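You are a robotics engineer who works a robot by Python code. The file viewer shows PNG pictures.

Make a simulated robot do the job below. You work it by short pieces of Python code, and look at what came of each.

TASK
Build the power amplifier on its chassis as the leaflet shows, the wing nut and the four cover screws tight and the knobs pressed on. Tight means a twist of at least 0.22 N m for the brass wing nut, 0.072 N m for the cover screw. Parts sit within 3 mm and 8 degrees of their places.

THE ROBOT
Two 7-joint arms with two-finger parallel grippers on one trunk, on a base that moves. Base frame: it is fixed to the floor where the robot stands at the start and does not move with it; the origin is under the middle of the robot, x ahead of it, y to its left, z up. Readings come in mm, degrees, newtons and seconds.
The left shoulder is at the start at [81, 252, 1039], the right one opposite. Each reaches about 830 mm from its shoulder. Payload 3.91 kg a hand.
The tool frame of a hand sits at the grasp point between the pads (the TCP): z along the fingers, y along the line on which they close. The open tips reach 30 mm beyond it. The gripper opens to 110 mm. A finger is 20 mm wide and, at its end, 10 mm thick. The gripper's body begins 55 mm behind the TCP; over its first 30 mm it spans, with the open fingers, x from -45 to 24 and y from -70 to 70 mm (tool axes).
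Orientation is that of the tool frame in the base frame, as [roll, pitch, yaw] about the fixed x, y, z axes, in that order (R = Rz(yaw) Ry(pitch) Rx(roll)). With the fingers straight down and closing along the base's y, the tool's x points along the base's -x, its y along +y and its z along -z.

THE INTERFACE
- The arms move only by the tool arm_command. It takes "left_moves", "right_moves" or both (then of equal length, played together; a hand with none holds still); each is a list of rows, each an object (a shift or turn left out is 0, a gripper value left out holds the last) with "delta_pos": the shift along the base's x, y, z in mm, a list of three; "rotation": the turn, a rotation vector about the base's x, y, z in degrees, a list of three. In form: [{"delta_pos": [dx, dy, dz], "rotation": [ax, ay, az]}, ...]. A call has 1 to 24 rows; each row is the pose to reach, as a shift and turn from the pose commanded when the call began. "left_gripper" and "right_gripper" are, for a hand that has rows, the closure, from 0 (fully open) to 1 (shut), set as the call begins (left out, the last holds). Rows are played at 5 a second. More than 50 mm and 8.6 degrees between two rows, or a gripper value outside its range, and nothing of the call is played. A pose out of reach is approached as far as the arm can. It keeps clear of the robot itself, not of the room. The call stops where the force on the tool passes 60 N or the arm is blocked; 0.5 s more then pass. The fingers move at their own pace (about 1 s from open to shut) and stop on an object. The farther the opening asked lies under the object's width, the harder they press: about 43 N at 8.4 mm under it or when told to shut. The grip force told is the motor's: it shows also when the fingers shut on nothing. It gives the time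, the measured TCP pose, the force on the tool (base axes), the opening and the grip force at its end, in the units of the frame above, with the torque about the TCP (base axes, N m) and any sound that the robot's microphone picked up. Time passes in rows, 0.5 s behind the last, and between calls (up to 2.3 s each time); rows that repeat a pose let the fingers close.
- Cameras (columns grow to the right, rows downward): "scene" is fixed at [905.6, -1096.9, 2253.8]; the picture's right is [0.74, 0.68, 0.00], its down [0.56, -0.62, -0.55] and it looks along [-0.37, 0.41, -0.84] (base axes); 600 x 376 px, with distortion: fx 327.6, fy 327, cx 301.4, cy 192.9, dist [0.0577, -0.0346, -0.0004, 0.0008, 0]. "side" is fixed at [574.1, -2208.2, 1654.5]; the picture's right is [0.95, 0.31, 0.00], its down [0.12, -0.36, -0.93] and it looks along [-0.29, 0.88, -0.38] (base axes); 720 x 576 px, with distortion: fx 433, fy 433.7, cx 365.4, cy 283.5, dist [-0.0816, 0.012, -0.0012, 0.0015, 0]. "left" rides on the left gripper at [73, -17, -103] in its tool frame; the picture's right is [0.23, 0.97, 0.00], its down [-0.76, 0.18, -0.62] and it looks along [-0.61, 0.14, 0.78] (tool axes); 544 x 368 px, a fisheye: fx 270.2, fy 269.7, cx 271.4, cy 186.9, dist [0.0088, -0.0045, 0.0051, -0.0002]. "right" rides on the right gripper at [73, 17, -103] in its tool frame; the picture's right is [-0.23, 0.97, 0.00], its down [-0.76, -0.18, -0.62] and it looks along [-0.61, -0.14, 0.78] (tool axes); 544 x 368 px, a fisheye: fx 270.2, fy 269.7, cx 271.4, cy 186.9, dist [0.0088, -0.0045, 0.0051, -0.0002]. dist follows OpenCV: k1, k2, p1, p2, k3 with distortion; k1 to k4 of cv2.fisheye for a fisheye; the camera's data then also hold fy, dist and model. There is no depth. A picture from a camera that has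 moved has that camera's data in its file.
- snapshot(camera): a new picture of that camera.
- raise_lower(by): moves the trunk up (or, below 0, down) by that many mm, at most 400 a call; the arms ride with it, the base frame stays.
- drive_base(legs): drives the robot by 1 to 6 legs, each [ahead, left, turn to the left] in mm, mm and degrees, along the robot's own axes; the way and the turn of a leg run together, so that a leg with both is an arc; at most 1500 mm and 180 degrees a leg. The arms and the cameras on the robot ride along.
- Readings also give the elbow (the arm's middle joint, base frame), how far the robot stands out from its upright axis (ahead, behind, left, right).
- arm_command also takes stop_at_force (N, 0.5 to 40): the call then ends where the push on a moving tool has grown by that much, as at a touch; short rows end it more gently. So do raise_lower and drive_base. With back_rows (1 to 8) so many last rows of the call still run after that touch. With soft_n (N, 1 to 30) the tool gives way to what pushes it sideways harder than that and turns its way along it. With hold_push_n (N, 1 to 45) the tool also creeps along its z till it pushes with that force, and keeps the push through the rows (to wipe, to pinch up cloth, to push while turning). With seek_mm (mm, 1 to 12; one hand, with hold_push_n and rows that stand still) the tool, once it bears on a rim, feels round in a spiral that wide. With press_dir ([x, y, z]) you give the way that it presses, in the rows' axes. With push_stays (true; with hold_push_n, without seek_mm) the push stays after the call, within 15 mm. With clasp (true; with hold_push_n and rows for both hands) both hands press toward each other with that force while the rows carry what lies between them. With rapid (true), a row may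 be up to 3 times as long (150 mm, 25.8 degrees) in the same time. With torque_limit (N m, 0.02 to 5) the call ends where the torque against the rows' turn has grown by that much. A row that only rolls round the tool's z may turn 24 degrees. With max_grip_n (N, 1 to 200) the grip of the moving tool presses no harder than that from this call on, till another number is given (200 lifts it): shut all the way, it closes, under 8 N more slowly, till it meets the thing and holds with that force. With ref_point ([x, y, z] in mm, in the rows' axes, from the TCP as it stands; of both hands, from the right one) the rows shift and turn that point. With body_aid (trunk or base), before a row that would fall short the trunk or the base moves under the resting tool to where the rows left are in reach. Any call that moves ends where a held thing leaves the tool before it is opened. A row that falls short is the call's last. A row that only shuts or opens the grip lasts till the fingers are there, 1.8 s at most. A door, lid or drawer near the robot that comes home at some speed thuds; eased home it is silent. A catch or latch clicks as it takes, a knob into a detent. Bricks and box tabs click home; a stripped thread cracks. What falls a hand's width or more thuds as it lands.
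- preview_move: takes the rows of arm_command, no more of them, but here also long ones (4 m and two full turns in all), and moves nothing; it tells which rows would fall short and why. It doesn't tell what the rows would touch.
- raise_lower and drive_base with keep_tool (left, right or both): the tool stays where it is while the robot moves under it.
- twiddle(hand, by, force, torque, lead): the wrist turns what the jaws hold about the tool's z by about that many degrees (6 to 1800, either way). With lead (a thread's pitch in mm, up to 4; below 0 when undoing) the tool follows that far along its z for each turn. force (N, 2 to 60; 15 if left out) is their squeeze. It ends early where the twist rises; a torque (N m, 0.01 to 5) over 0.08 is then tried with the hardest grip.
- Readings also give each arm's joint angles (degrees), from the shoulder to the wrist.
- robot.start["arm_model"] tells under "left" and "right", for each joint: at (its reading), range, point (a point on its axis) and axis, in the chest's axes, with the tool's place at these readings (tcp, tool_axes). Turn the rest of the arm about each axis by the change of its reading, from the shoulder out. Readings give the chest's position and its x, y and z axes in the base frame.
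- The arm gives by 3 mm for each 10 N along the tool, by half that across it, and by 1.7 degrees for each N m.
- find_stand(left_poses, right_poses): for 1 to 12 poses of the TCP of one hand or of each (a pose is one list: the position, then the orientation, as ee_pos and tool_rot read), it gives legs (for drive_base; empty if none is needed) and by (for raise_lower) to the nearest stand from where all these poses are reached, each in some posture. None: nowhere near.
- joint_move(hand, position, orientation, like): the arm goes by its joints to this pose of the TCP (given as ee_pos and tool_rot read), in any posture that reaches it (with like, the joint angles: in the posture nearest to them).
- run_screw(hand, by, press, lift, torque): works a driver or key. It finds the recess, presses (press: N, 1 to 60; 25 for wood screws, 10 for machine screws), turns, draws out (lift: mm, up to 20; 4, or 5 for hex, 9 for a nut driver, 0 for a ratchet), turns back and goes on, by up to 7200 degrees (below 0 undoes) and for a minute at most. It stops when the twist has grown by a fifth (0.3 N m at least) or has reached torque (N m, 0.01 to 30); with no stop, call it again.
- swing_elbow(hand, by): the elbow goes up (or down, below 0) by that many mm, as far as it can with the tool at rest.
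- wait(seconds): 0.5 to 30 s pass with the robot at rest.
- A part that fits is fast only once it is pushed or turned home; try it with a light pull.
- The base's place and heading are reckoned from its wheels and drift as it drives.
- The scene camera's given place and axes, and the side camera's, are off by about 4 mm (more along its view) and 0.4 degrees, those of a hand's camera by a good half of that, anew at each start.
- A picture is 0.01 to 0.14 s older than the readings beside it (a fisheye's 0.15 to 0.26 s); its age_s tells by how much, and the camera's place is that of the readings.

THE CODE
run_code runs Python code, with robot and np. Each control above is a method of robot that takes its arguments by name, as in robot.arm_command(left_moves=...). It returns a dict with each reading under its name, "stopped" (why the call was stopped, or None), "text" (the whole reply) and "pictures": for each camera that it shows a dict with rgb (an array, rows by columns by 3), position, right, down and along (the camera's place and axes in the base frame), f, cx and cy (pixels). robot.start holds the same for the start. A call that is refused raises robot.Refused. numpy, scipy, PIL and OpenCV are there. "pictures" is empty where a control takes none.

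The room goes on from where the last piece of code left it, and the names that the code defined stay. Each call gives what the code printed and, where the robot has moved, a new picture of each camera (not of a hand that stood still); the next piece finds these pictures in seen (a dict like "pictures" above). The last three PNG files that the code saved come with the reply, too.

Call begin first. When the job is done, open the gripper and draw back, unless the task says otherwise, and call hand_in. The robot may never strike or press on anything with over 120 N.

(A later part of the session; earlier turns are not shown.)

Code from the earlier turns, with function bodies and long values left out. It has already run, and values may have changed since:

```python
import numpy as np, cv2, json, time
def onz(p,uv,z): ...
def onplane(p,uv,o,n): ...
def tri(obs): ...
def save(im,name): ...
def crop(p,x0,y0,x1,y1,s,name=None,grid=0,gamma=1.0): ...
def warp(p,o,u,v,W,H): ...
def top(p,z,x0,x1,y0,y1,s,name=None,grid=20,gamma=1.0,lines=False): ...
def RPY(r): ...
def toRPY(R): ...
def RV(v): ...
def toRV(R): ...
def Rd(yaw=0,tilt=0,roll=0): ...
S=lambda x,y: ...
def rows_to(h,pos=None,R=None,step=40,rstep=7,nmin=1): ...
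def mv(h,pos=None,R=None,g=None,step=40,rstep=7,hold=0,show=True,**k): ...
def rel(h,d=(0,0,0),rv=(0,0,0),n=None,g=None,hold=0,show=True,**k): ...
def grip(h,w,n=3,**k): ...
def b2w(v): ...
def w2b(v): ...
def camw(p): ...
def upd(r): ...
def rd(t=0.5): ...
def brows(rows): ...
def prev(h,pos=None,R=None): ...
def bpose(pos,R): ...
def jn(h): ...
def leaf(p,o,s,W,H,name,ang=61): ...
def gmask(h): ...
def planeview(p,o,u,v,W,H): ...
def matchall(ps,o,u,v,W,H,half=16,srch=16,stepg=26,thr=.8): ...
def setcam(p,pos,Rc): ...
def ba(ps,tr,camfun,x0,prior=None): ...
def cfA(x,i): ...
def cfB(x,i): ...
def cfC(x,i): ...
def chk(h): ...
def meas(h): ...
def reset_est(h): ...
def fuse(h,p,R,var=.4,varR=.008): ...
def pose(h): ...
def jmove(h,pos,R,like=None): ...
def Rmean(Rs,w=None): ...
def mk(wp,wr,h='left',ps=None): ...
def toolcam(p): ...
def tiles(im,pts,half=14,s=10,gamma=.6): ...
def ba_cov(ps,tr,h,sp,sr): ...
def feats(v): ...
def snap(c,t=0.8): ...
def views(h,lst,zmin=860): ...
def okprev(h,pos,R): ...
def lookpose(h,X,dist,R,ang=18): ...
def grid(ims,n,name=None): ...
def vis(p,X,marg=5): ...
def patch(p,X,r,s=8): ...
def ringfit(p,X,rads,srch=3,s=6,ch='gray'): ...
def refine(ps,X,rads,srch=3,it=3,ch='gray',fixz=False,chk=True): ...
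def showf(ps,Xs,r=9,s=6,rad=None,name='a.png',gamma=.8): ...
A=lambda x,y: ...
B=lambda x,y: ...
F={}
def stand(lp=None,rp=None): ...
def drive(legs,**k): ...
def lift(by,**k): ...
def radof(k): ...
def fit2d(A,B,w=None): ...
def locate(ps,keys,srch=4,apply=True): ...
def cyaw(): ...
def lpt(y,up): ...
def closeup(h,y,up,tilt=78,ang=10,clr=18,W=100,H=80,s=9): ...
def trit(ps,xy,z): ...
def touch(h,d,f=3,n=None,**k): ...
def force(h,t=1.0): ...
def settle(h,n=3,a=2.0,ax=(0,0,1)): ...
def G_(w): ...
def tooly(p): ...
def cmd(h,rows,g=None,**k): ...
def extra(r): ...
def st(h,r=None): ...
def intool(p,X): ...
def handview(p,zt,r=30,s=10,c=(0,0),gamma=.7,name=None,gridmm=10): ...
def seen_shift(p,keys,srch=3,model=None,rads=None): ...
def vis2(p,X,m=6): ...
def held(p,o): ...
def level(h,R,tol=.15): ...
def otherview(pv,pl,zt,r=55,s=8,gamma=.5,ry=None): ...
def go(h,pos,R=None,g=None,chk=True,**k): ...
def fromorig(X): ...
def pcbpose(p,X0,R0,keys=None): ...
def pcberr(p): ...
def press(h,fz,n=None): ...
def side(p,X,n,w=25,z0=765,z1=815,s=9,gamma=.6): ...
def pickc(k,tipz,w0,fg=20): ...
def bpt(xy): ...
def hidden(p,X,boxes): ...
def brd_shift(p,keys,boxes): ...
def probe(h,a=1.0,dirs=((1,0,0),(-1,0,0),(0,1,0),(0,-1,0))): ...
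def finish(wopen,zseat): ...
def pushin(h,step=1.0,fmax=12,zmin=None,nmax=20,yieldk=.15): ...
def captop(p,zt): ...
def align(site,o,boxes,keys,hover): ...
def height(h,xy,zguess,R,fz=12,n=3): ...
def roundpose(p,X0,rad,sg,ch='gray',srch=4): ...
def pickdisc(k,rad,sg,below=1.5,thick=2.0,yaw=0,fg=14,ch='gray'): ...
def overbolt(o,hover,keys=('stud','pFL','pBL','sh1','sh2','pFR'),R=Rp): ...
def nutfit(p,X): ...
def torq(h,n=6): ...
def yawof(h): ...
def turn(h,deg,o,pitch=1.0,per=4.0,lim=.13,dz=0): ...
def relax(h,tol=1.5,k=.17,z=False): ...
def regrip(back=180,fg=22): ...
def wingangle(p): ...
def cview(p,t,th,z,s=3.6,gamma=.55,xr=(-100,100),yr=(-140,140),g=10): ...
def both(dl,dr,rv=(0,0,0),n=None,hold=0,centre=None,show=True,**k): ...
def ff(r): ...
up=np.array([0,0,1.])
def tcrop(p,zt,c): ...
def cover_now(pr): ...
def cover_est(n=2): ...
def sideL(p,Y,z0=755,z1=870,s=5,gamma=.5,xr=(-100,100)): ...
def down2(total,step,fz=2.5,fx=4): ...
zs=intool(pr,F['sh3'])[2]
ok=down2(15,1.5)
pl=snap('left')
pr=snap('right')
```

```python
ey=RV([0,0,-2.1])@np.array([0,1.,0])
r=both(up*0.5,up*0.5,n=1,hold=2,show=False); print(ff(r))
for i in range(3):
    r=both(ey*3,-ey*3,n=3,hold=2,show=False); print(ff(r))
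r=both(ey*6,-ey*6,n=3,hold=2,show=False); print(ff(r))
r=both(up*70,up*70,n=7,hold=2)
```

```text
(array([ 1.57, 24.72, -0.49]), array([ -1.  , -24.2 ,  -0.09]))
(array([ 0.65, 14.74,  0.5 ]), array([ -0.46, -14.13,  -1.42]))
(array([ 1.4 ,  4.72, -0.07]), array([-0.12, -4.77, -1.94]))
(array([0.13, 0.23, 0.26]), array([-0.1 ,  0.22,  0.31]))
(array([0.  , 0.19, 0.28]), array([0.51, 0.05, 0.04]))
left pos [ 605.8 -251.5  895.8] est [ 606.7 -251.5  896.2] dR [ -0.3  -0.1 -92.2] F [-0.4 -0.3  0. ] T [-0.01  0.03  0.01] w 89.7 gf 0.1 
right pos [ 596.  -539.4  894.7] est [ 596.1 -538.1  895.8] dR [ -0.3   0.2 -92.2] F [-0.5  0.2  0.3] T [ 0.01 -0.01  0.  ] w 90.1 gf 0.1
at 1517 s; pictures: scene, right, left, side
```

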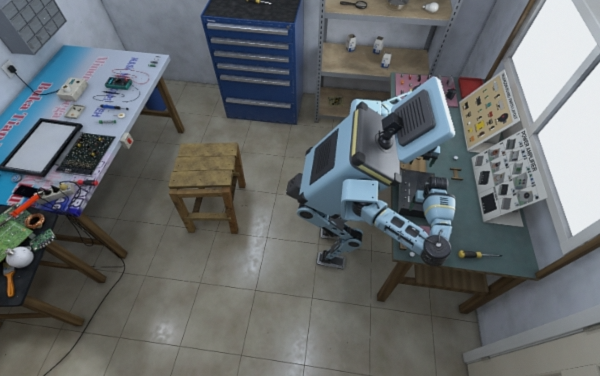

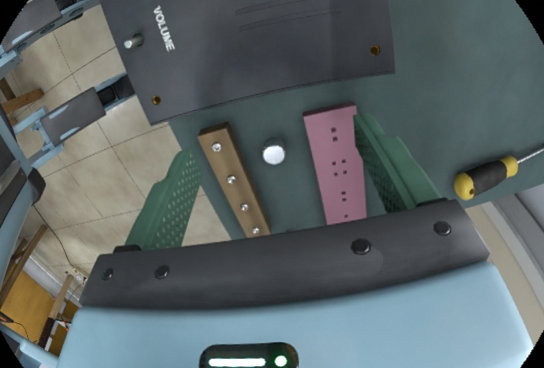

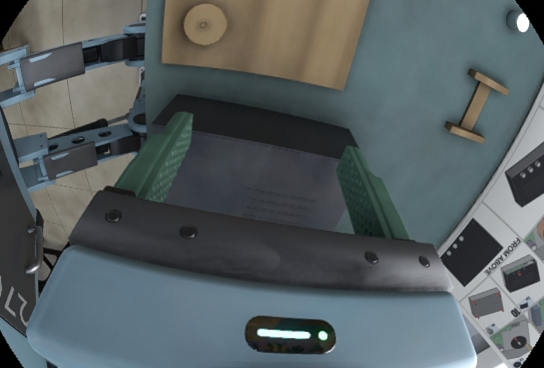

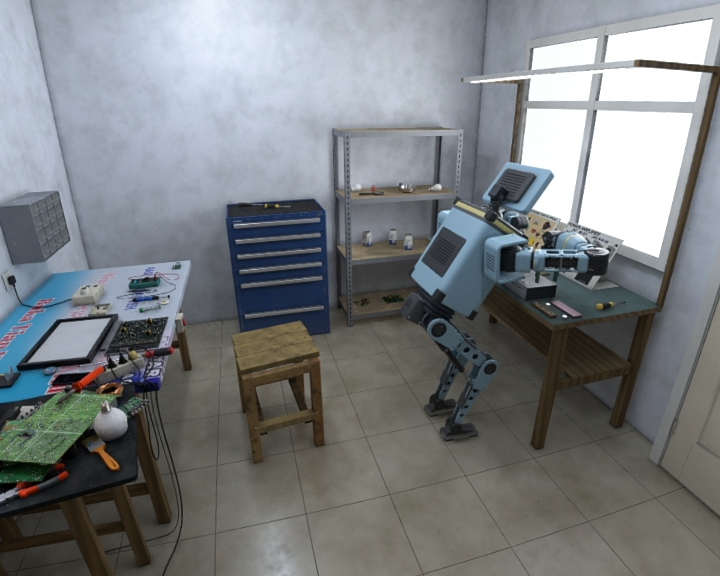

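```python
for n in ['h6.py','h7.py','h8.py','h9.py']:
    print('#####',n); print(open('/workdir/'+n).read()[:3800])
print({k:v.round(1) for k,v in F.items()})
jn('left'); jn('right')
```

```text
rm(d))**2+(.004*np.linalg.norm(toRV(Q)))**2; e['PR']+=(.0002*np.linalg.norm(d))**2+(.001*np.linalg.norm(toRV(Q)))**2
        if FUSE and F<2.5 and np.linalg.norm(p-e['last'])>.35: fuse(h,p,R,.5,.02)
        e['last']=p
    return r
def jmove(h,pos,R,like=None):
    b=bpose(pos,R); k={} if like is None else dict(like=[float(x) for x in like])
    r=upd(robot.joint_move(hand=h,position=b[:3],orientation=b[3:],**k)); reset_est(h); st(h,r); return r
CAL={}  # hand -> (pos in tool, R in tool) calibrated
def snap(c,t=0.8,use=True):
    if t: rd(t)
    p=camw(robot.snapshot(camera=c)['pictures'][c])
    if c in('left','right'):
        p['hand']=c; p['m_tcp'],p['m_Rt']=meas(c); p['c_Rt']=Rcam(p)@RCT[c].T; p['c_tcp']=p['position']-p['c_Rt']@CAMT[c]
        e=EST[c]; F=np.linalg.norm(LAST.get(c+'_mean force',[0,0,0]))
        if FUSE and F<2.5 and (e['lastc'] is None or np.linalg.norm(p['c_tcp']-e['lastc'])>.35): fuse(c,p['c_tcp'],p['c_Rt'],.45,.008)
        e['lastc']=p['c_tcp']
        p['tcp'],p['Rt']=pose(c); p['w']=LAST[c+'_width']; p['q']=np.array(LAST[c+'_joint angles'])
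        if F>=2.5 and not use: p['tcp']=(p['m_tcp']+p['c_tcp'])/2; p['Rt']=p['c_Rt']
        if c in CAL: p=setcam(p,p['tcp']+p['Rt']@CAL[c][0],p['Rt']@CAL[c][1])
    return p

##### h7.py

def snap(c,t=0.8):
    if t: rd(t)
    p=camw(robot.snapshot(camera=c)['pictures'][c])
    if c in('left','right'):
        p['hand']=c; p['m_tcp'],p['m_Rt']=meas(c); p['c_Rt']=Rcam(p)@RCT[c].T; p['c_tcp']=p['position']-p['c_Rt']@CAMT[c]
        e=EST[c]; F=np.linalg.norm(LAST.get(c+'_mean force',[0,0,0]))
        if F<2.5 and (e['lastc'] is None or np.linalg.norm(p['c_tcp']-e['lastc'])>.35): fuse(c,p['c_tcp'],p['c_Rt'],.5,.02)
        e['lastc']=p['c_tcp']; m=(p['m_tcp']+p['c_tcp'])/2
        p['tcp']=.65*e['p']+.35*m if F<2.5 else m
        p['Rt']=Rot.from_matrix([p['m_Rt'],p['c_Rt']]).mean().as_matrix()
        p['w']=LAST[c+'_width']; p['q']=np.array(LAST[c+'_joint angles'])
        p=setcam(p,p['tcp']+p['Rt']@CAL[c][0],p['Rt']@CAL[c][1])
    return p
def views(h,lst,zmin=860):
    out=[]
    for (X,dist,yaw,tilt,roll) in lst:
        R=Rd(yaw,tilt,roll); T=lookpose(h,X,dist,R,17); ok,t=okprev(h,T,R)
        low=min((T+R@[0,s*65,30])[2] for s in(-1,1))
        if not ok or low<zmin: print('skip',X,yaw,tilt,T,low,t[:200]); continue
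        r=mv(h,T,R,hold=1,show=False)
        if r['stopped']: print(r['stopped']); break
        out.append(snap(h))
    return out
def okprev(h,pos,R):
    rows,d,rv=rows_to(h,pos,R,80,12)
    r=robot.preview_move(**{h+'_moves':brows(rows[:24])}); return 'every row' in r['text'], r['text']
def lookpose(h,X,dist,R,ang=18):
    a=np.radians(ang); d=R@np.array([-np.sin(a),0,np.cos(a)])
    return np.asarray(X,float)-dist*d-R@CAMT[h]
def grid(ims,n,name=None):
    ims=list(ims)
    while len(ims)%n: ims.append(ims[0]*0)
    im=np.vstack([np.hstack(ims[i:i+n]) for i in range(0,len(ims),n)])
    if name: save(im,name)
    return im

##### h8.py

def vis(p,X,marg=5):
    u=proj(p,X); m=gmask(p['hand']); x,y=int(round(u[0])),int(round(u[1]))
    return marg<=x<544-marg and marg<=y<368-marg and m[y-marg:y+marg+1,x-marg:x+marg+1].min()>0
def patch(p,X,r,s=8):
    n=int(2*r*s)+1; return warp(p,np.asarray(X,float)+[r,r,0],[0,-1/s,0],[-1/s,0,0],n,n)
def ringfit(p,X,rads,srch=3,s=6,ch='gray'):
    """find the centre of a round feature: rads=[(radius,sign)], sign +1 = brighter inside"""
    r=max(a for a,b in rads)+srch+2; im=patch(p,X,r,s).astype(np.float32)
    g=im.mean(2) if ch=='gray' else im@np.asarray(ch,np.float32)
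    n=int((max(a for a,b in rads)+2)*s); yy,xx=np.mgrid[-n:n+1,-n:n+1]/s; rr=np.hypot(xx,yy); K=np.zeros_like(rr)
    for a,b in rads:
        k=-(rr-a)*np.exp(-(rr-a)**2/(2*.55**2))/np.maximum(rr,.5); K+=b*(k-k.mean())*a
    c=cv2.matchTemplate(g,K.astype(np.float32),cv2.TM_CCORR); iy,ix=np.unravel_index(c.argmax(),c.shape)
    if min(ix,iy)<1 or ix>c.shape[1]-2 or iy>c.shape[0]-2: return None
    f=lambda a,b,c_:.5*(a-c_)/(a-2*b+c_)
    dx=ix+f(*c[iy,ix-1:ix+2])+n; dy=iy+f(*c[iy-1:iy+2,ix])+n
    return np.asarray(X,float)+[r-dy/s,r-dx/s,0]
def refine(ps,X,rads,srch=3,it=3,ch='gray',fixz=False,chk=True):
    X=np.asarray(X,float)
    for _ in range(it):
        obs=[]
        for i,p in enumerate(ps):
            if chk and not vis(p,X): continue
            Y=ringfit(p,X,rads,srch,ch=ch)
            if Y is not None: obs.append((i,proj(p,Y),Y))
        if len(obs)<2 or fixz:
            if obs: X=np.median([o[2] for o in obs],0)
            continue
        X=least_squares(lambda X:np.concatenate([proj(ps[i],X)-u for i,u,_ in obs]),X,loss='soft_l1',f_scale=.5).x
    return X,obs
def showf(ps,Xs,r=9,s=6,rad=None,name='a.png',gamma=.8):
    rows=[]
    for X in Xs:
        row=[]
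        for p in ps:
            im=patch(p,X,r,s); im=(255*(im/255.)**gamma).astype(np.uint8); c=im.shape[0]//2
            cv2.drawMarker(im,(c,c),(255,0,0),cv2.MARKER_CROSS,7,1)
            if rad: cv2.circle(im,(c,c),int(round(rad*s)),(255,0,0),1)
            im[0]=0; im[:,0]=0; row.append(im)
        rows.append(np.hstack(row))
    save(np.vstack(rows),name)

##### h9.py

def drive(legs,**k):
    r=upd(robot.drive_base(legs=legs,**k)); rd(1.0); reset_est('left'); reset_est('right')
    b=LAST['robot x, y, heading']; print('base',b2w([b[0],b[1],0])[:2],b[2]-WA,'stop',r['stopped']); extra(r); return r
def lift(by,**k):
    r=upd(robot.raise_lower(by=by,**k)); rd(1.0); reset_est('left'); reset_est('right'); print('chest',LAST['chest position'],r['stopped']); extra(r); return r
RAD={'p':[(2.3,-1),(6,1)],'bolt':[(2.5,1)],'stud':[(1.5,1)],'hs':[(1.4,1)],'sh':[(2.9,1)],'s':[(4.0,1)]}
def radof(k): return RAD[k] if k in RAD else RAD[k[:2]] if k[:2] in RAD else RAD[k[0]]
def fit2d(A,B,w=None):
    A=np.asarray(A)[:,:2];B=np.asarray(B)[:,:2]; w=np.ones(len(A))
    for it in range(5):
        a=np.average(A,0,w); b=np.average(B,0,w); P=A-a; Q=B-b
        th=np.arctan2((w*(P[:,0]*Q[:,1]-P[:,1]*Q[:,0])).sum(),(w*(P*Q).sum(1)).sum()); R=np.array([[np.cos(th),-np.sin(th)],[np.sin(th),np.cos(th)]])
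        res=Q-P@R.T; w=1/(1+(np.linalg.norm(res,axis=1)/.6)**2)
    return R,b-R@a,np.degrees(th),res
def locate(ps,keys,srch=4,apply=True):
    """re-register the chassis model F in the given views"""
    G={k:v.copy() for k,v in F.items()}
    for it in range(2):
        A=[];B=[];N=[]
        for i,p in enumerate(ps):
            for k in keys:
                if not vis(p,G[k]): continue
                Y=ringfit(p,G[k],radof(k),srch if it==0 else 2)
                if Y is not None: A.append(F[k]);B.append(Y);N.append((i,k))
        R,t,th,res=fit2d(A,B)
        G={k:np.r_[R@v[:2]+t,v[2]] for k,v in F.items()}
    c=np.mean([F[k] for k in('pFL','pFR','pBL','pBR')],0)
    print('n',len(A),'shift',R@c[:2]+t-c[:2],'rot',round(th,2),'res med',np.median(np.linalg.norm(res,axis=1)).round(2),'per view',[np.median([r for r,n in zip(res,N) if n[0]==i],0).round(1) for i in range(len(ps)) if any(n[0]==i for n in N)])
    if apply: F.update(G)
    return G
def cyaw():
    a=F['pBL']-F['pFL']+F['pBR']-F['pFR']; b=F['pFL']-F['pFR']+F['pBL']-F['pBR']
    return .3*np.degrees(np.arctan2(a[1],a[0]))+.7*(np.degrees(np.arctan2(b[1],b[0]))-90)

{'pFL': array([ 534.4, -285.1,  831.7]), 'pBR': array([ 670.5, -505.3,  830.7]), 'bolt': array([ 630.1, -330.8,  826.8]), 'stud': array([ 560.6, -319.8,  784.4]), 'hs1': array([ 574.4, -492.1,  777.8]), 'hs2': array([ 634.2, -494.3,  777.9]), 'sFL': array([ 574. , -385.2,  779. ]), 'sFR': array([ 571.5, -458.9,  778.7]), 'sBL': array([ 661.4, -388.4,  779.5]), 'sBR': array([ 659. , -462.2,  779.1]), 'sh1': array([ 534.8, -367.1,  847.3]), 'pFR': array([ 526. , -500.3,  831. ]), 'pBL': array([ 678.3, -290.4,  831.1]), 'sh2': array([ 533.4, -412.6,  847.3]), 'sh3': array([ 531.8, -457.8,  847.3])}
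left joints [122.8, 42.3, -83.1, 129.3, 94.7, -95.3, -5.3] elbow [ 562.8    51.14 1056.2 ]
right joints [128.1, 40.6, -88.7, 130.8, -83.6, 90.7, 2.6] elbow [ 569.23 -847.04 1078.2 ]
at 1517 s; pictures: none, as the robot has not moved
```

```python
VERB=False
go('left',[620,-200,960],Rd(0),g=G_(90)); go('right',[620,-580,960],Rd(0),g=G_(90))
HV={}
for hh,ks in(('right',['pFR','pBR']),('left',['pFL','pBL'])):
    for k in ks:
        X=F[k].copy(); X[2]=833
        HV[k]=views(hh,[(X,150,0,-17,0)],zmin=852)
    go(hh,[620,-200 if hh=='left' else -580,960],Rd(0))
ims=[]
for k in HV:
    for p in HV[k]:
        X=F[k].copy(); X[2]=832; im=patch(p,X,10,20); im=(255*(im/255.)**.6).astype(np.uint8); cv2.drawMarker(im,(200,200),(255,0,0),cv2.MARKER_CROSS,9,1); ims.append(im); print(k,p['position'],F[k])
grid(ims,2,'a.png')
```

```text
skip [ 526.02 -500.33  833.  ] 0 -17 [ 565.71 -517.33  863.16] 834.4683330121566 every row is in reach
skip [ 670.55 -505.34  833.  ] 0 -17 [ 710.24 -522.34  863.16] 834.4683330121566 every row is in reach
skip [ 534.38 -285.12  833.  ] 0 -17 [ 574.08 -268.12  863.16] 834.4683330121566 every row is in reach
skip [ 678.25 -290.37  833.  ] 0 -17 [ 717.95 -273.37  863.16] 834.4683330121566 every row is in reach
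Traceback (most recent call last):
  File "code125", line 13, in <module>
    grid(ims,2,'a.png')
    ~~~~^^^^^^^^^^^^^^^
ValueError: need at least one array to concatenate
at 1526 s; pictures: scene, right, left, side
```

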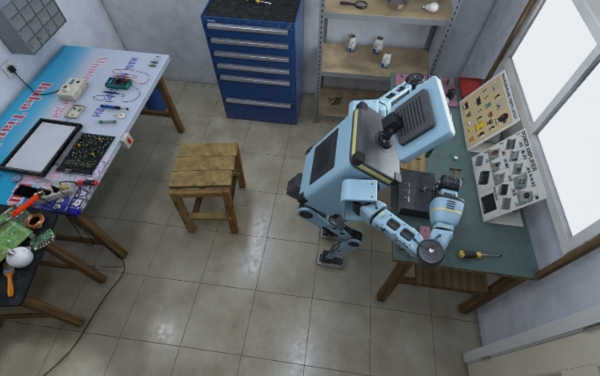

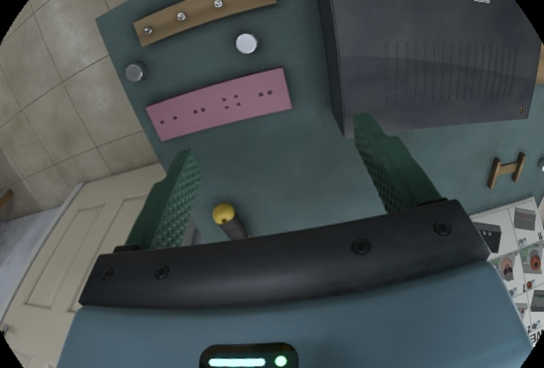

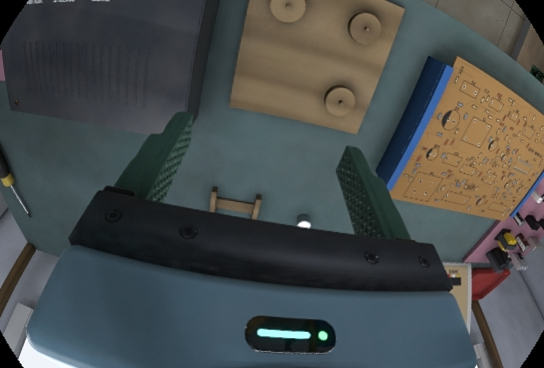

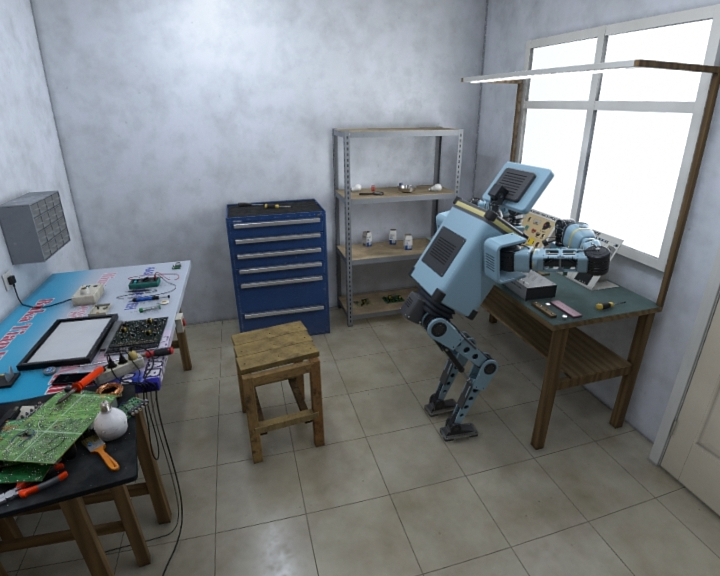

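```python
HV={}
for hh,ks in(('right',['pFR','pBR']),('left',['pFL','pBL'])):
    for k in ks:
        X=F[k].copy(); X[2]=833
        HV[k]=views(hh,[(X,175,0,-17,0)],zmin=855)
    go(hh,[620,-200 if hh=='left' else -580,960],Rd(0))
ims=[]
for k in HV:
    for p in HV[k]:
        X=F[k].copy(); X[2]=832; im=patch(p,X,10,20); im=(255*(im/255.)**.6).astype(np.uint8); cv2.drawMarker(im,(200,200),(255,0,0),cv2.MARKER_CROSS,9,1); ims.append(im); print(k,p['position'],F[k])
grid(ims,2,'a.png')
grid([HV[k][0]['rgb'] for k in HV],2,'b.png')
```

```text
pFR [ 524.69 -500.77 1006.1 ] [ 526.02 -500.33  830.97]
pBR [ 670.38 -504.39 1006.89] [ 670.55 -505.34  830.66]
pFL [ 531.92 -284.39 1013.73] [ 534.38 -285.12  831.67]
pBL [ 676.39 -289.53 1013.55] [ 678.25 -290.37  831.07]
at 1538 s; pictures: scene, side, a.png, b.png
```

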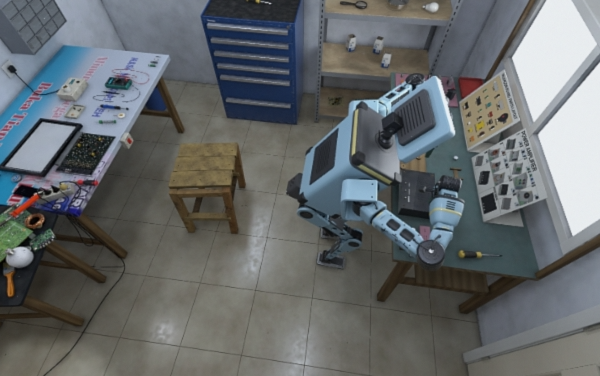

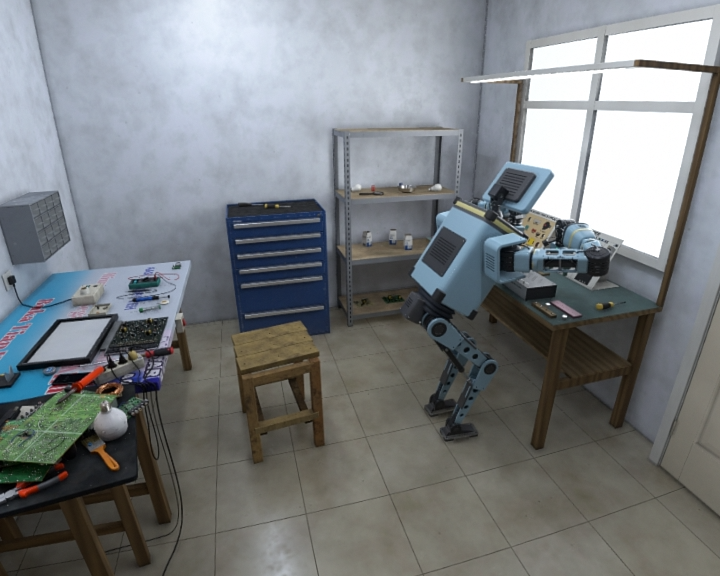

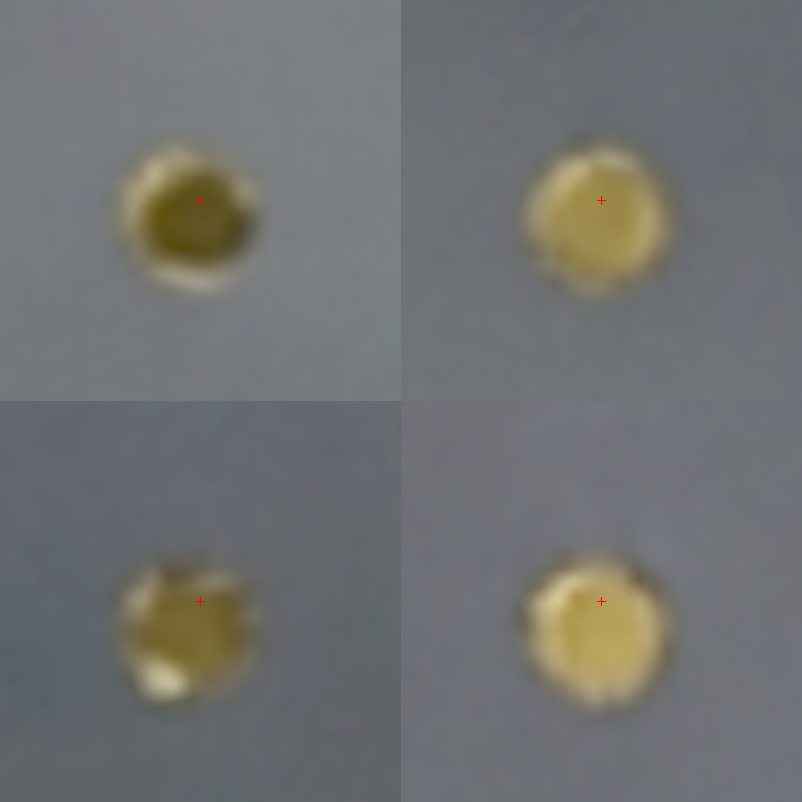

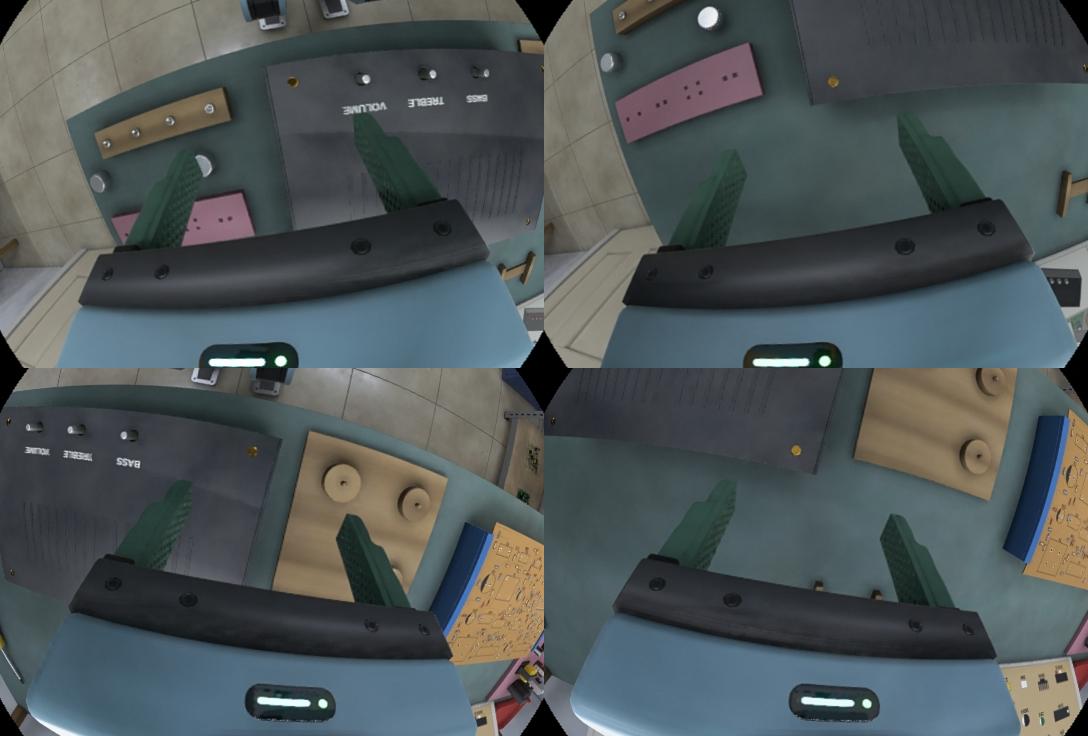

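```python
h='right'
S0=[fromorig([532,y,785]) for y in(-570,-610,-650,-691)]
print(S0)
c=np.mean(S0,0)
VS=views(h,[(S0[0]+[0,-15,0],190,0,-17,0),(S0[3]+[0,15,0],180,0,-17,0),(c,190,0,-50,0),(c,190,-60,-40,0),(c+[0,-20,0],190,40,-45,0)],zmin=815)
grid([p['rgb'] for p in VS],2,'b.png')
grid([top(p,785,c[0]-25,c[0]+25,c[1]-80,c[1]+80,7,grid=10,gamma=.8) for p in VS],1,'a.png')
```

```text
[array([ 535.01, -573.13,  785.  ]), array([ 534.94, -613.13,  785.  ]), array([ 534.86, -653.13,  785.  ]), array([ 534.79, -694.13,  785.  ])]
skip [ 534.9  -633.38  785.  ] 0 -50 [ 606.4  -650.38  822.22] 802.9354114736354 every row is in reach
skip [ 534.9  -633.38  785.  ] -60 -40 [ 552.15 -697.27  834.07] 811.0885157140223 every row is in reach
skip [ 534.9  -653.38  785.  ] 40 -45 [ 597.91 -622.7   828.31] 807.0960457187674 every row is in reach
at 1542 s; pictures: scene, right, side, b.png, a.png
```

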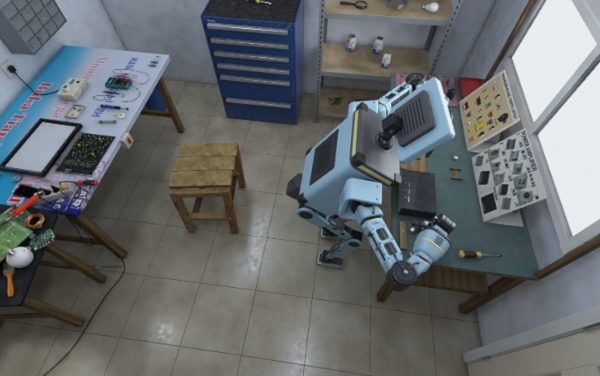

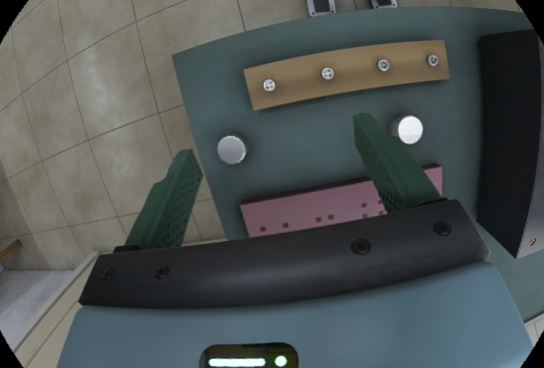

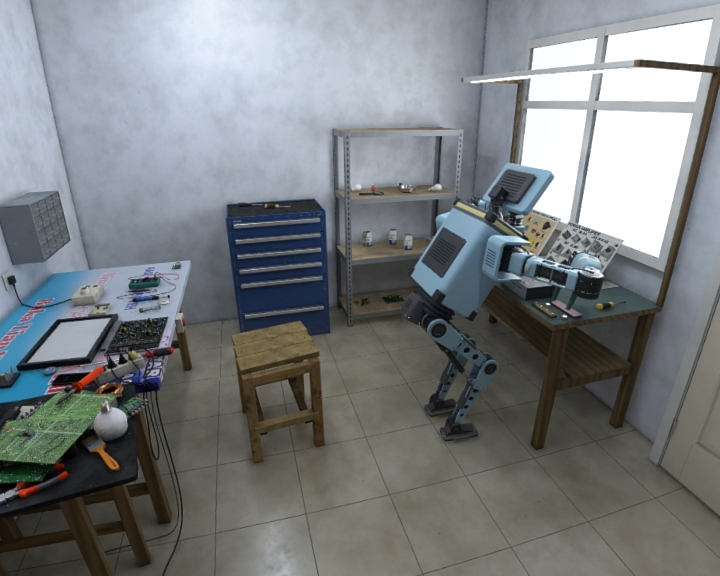

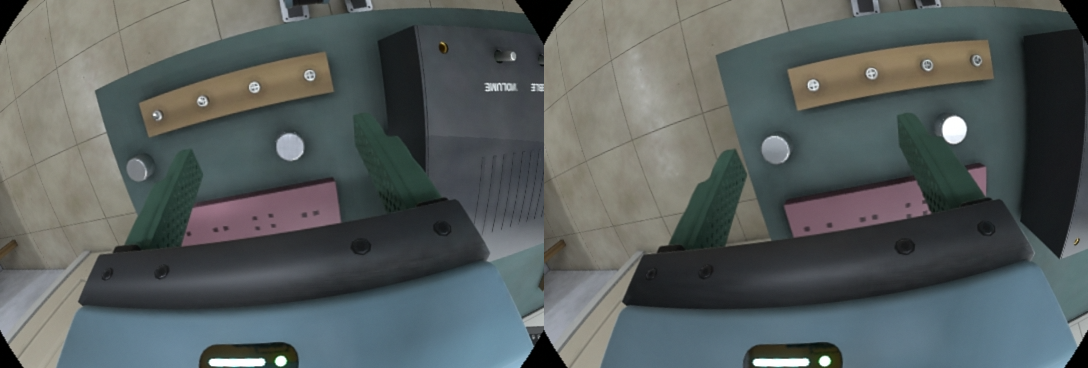

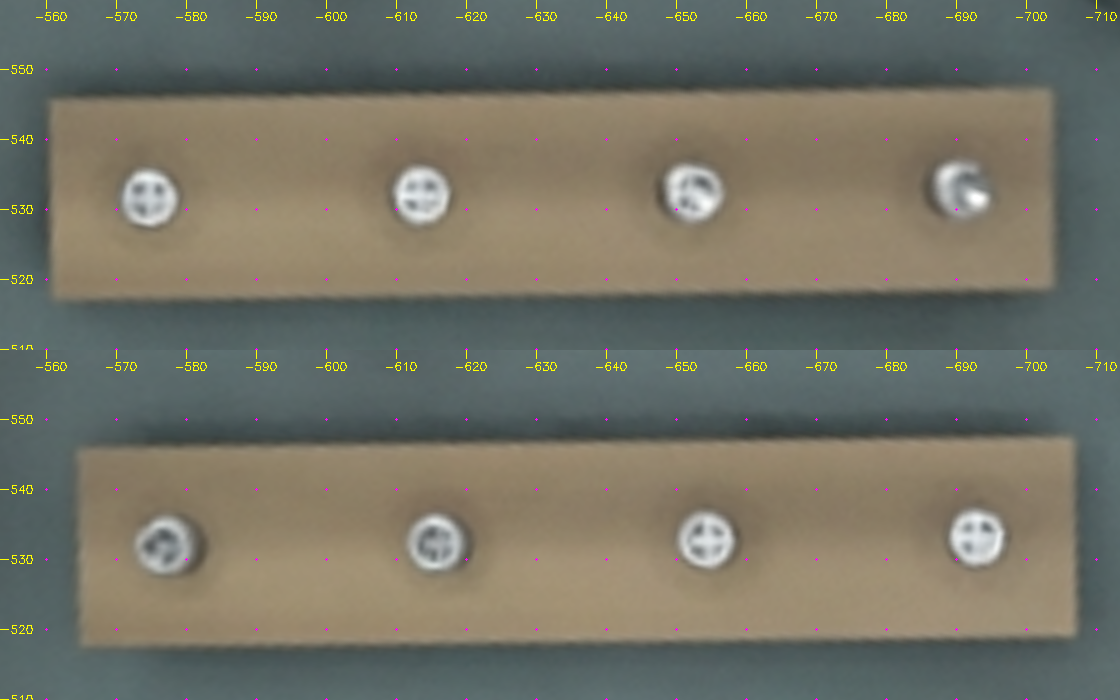

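```python
c=np.array([532.3,-634,780])
VS+=views(h,[(c,200,0,-50,0),(c,200,0,-65,0)],zmin=795)
go(h,[620,-650,880],Rd(0))
VS+=views(h,[(c,185,0,10,0)],zmin=795)
grid([p['rgb'] for p in VS[2:]],2,'b.png')
SC=[]
for y in(-575.5,-614.5,-653.5,-692):
    X,obs=refine(VS[:3]+VS[4:],[532.3,y,780],[(4.0,1)],srch=3,chk=False); SC.append(X); print(X,len(obs),[ (o[2]-X)[:2].round(1) for o in obs])
grid([side(p,X,[-1,0,0],w=12,z0=762,z1=790,s=12,gamma=.8) for p in VS[2:4] for X in SC],4,'a.png')
```

```text
skip [ 532.3 -634.   780. ] 0 -65 [ 618.43 -651.    804.14] 791.4574240065832 every row is in reach
skip [ 532.3 -634.   780. ] 0 10 [ 538.09 -651.    856.08] 826.5330927939103 right hand would fall short: row 2 (row 2: joint 4 at its end (1 is at the shoulder); short by 37.0 mm and 4.0 degrees; the last pose is in reach with the trunk moved by 150.0 mm; with body_aid the ro
[ 531.82 -573.85  779.56] 3 [array([-0.3, -0.3]), array([0.1, 0.2]), array([0.2, 0.1])]
[ 532.26 -613.93  780.05] 3 [array([-0.2, -0.3]), array([0. , 0.2]), array([ 0.3, -0. ])]
[ 532.73 -653.79  780.29] 3 [array([-0.2, -0.2]), array([0. , 0.3]), array([ 0.3, -0.1])]
[ 533.13 -693.55  779.67] 3 [array([-0.1, -0.1]), array([0. , 0.2]), array([ 0.1, -0.2])]
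at 1547 s; pictures: scene, right, side, b.png, a.png
```

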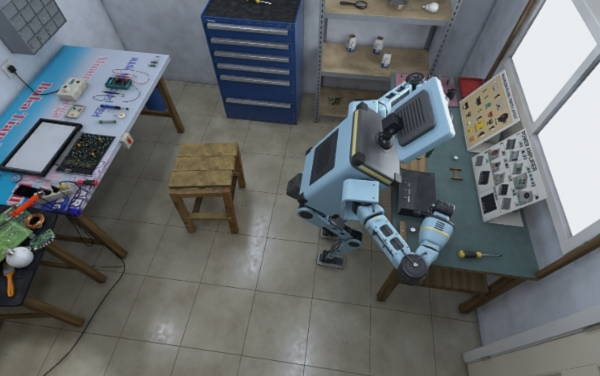

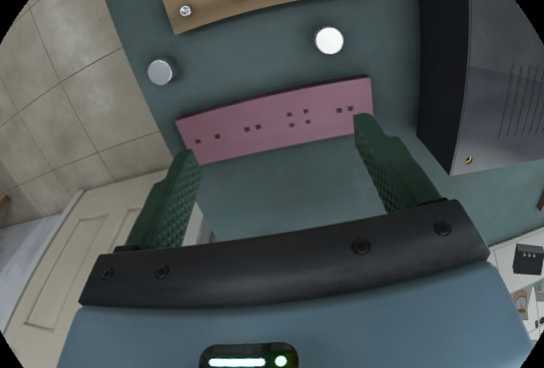

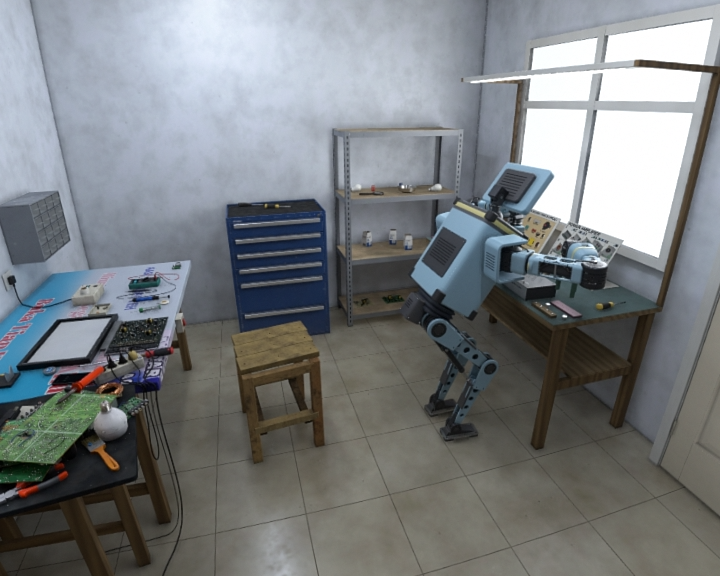

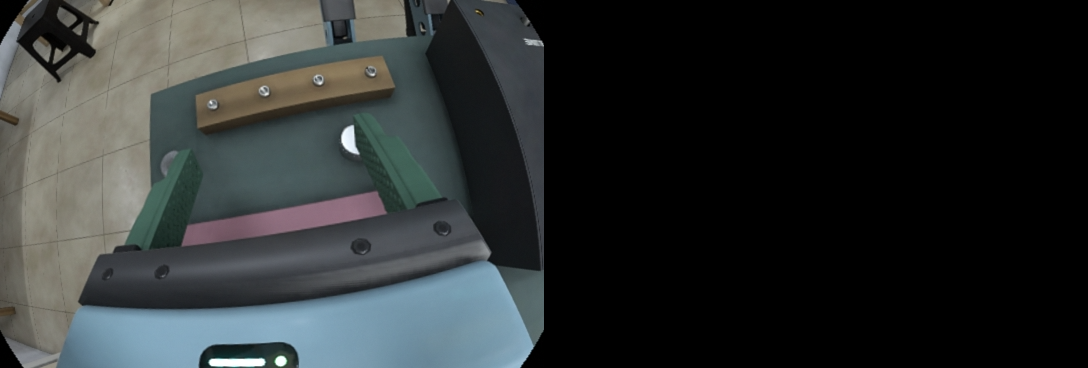

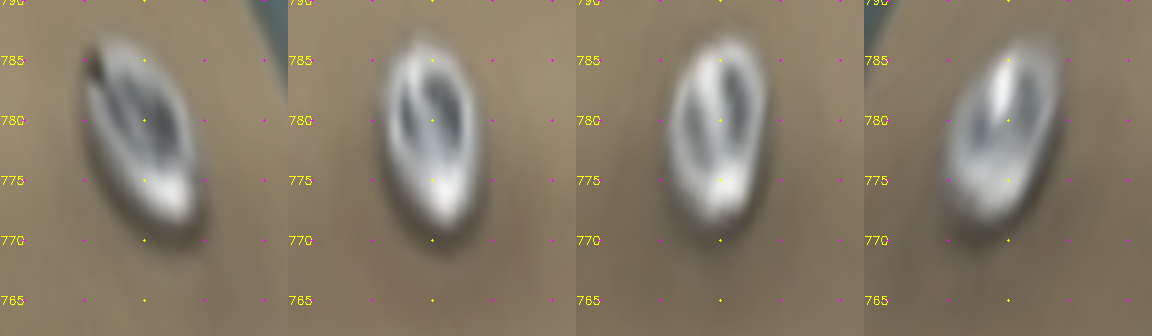

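```python
print(trit(VS[:2],[(545.7,-560.7),(545.9,-564.8)],785), trit(VS[:2],[(518.7,-704),(519,-707)],785))
go('right',[620,-600,930],Rd(0))
lift(150)
print(pose('right')[0],pose('left')[0])
for X in list(SC)+[F[k] for k in('pFL','pFR','pBL','pBR')]:
    for yaw in(0,-90,45):
        ok,t=okprev('right',[X[0],X[1],X[2]+28],Rd(yaw)); print(X.round(0),yaw,ok,'' if ok else t[:150])
```

```text
(array([ 546.28, -559.44,  776.69]), array([ 0.02,  0.15, -0.01, -0.16])) (array([ 518.29, -708.02,  778.33]), array([ 0.07,  0.18, -0.04, -0.16]))
chest [ 239.75 -401.   1216.  ] None
[ 619.75 -598.75 1078.9 ] [ 620.65 -200.46 1109.9 ]
[ 532. -574.  780.] 0 True 
[ 532. -574.  780.] -90 True 
[ 532. -574.  780.] 45 True 
[ 532. -614.  780.] 0 True 
[ 532. -614.  780.] -90 True 
[ 532. -614.  780.] 45 True 
[ 533. -654.  780.] 0 True 
[ 533. -654.  780.] -90 True 
[ 533. -654.  780.] 45 True 
[ 533. -694.  780.] 0 True 
[ 533. -694.  780.] -90 True 
[ 533. -694.  780.] 45 True 
[ 534. -285.  832.] 0 True 
[ 534. -285.  832.] -90 True 
[ 534. -285.  832.] 45 True 
[ 526. -500.  831.] 0 True 
[ 526. -500.  831.] -90 True 
[ 526. -500.  831.] 45 True 
[ 678. -290.  831.] 0 True 
[ 678. -290.  831.] -90 True 
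[ 678. -290.  831.] 45 True 
[ 671. -505.  831.] 0 True 
[ 671. -505.  831.] -90 True 
[ 671. -505.  831.] 45 True
at 1551 s; pictures: scene, right, left, side
```

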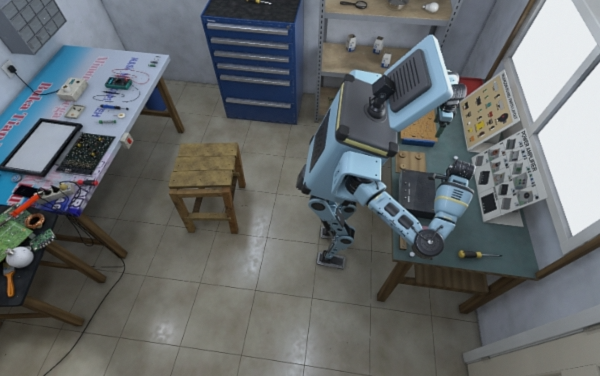

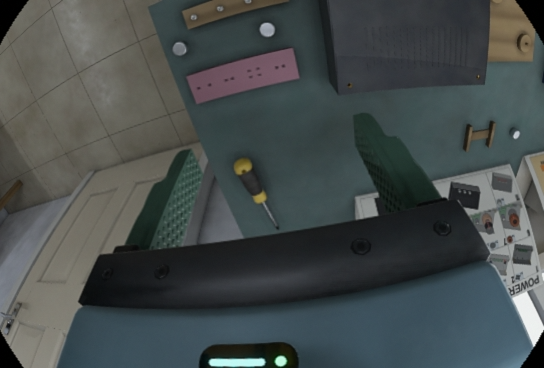

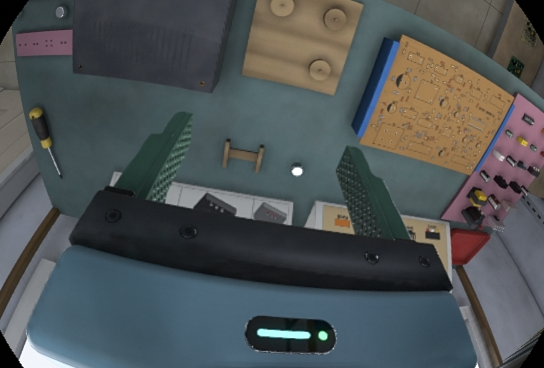

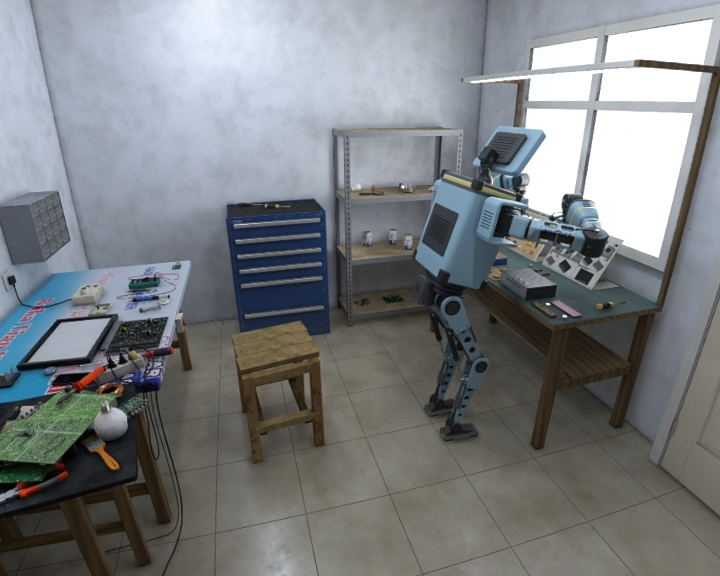

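```python
h='right'
go('left',[620,-120,1050],Rd(0))
YEL=(.5,.3,-.8)
HO={k:np.r_[F[k][:2],833.] for k in('pFL','pFR','pBL','pBR')}
def holefit(p,X,srch=3): return ringfit(p,X,[(3.4,1)],srch,ch=YEL)
HVV={}
go(h,[600,-480,930],Rd(0),g=G_(30))
for k in('pBL','pFL','pBR','pFR'):
    X=HO[k]; HVV[k]=[]
    for (yaw,dx,z) in((0,22,885),(-60,0,885)):
        R=Rd(yaw); go(h,np.r_[X[:2]-(R@[dx,0,0])[:2],z],R); p=snap(h); HVV[k].append(p); Y=holefit(p,X); print(k,yaw,None if Y is None else (Y-X)[:2].round(2))
grid([ (255*(patch(p,HO[k],8,14)/255.)**.6).astype(np.uint8) for k in HVV for p in HVV[k]],4,'a.png')
go(h,[540,-560,885],Rd(0),g=G_(22))
```

```text
pBL 0 [-0.59  0.9 ]
pBL -60 [-0.87  0.8 ]
pFL 0 [-0.91  1.59]
pFL -60 [-1.08  1.27]
pBR 0 [-0.57 -0.37]
pBR -60 [-0.92 -0.23]
pFR 0 [0.16 0.13]
pFR -60 [-0.24  0.35]
at 1585 s; pictures: scene, right, left, side, a.png
```

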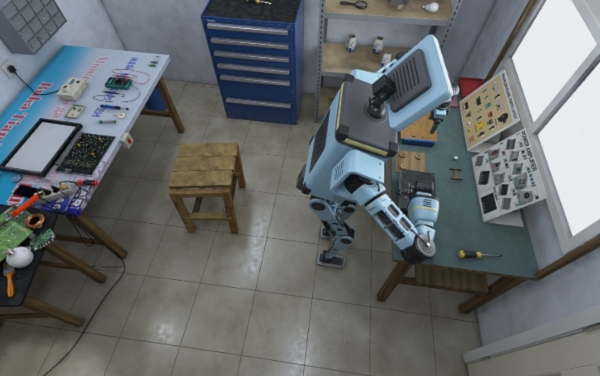

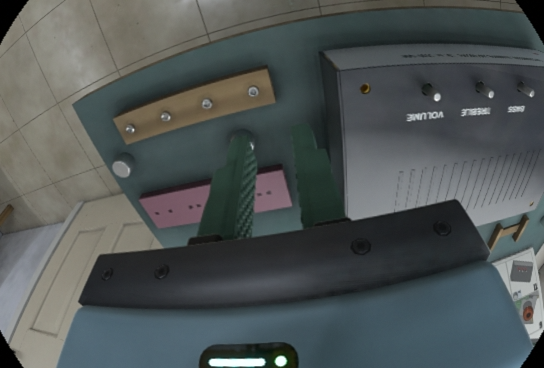

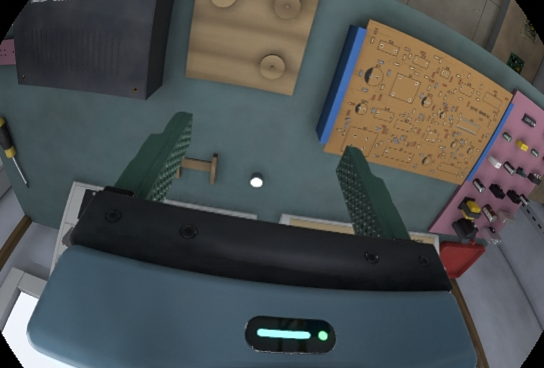

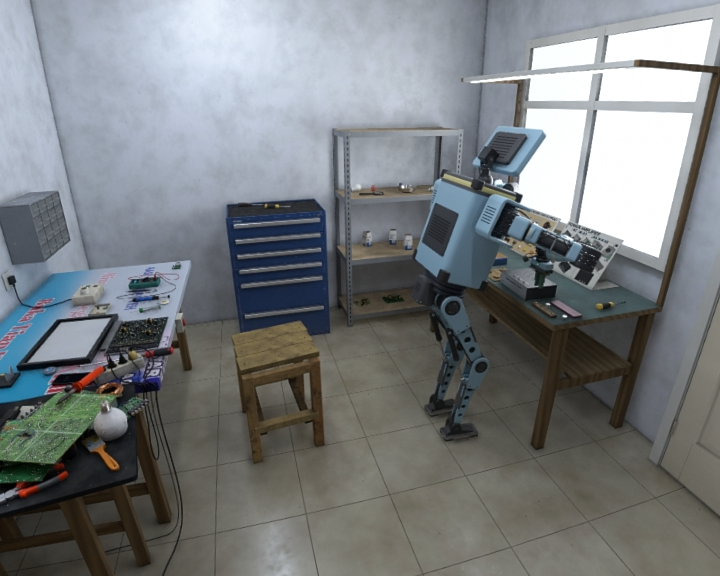

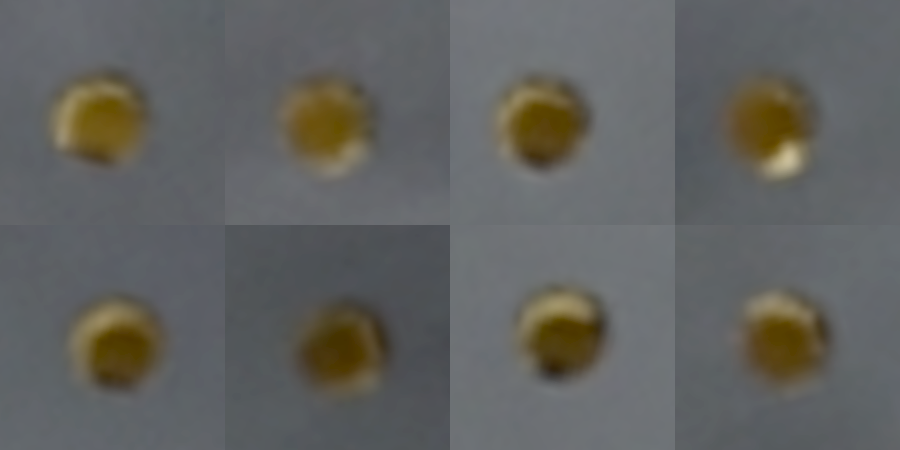

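```python
for k in HO:
    HO[k]=np.mean([holefit(p,HO[k]) for p in HVV[k]],0); print(k,HO[k])
SC=[np.r_[X[:2],780.3] for X in SC]
def hover_screw(i):
    X=SC[i].copy(); Ys=[]
    go(h,[X[0],X[1],880],Rd(0),g=G_(22))
    go(h,[X[0],X[1],826],Rd(0)); level(h,Rd(0))
    for z in(822,816):
        go(h,[X[0],X[1],z],None); p=snap(h); Y=ringfit(p,X,[(4.0,1)],3); Ys.append(Y); print('screw',Y-X, 'in tool',intool(p,Y))
    Y=np.mean(Ys,0); SC[i]=Y; go(h,[Y[0],Y[1],813],None); return p
p=hover_screw(0)
r=touch(h,[0,0,-9],2.5,n=14)
p1=snap(h)
grid([handview(q,q['tcp'][2]-780.3,15,14,gridmm=5) for q in(p,p1)],2,'a.png')
```

```text
pFL [ 533.39 -283.68  833.  ]
pFR [ 525.98 -500.09  833.  ]
pBL [ 677.52 -289.53  833.  ]
pBR [ 669.8  -505.64  833.  ]
screw [-0.77  0.    0.  ] in tool [ 0.97  0.04 41.48]
screw [-0.94  0.4   0.  ] in tool [ 1.2   0.14 35.57]
right pos [ 531.2 -573.   805.7] est [ 531.  -573.7  805.7] dR [ 0.4 -0.1  0.3] F [ 0.6  0.6 -0.1] T [-0.    0.01 -0.04] w 22.1 gf 0.0 TOUCH in row 14
at 1597 s; pictures: scene, right, side, a.png
```

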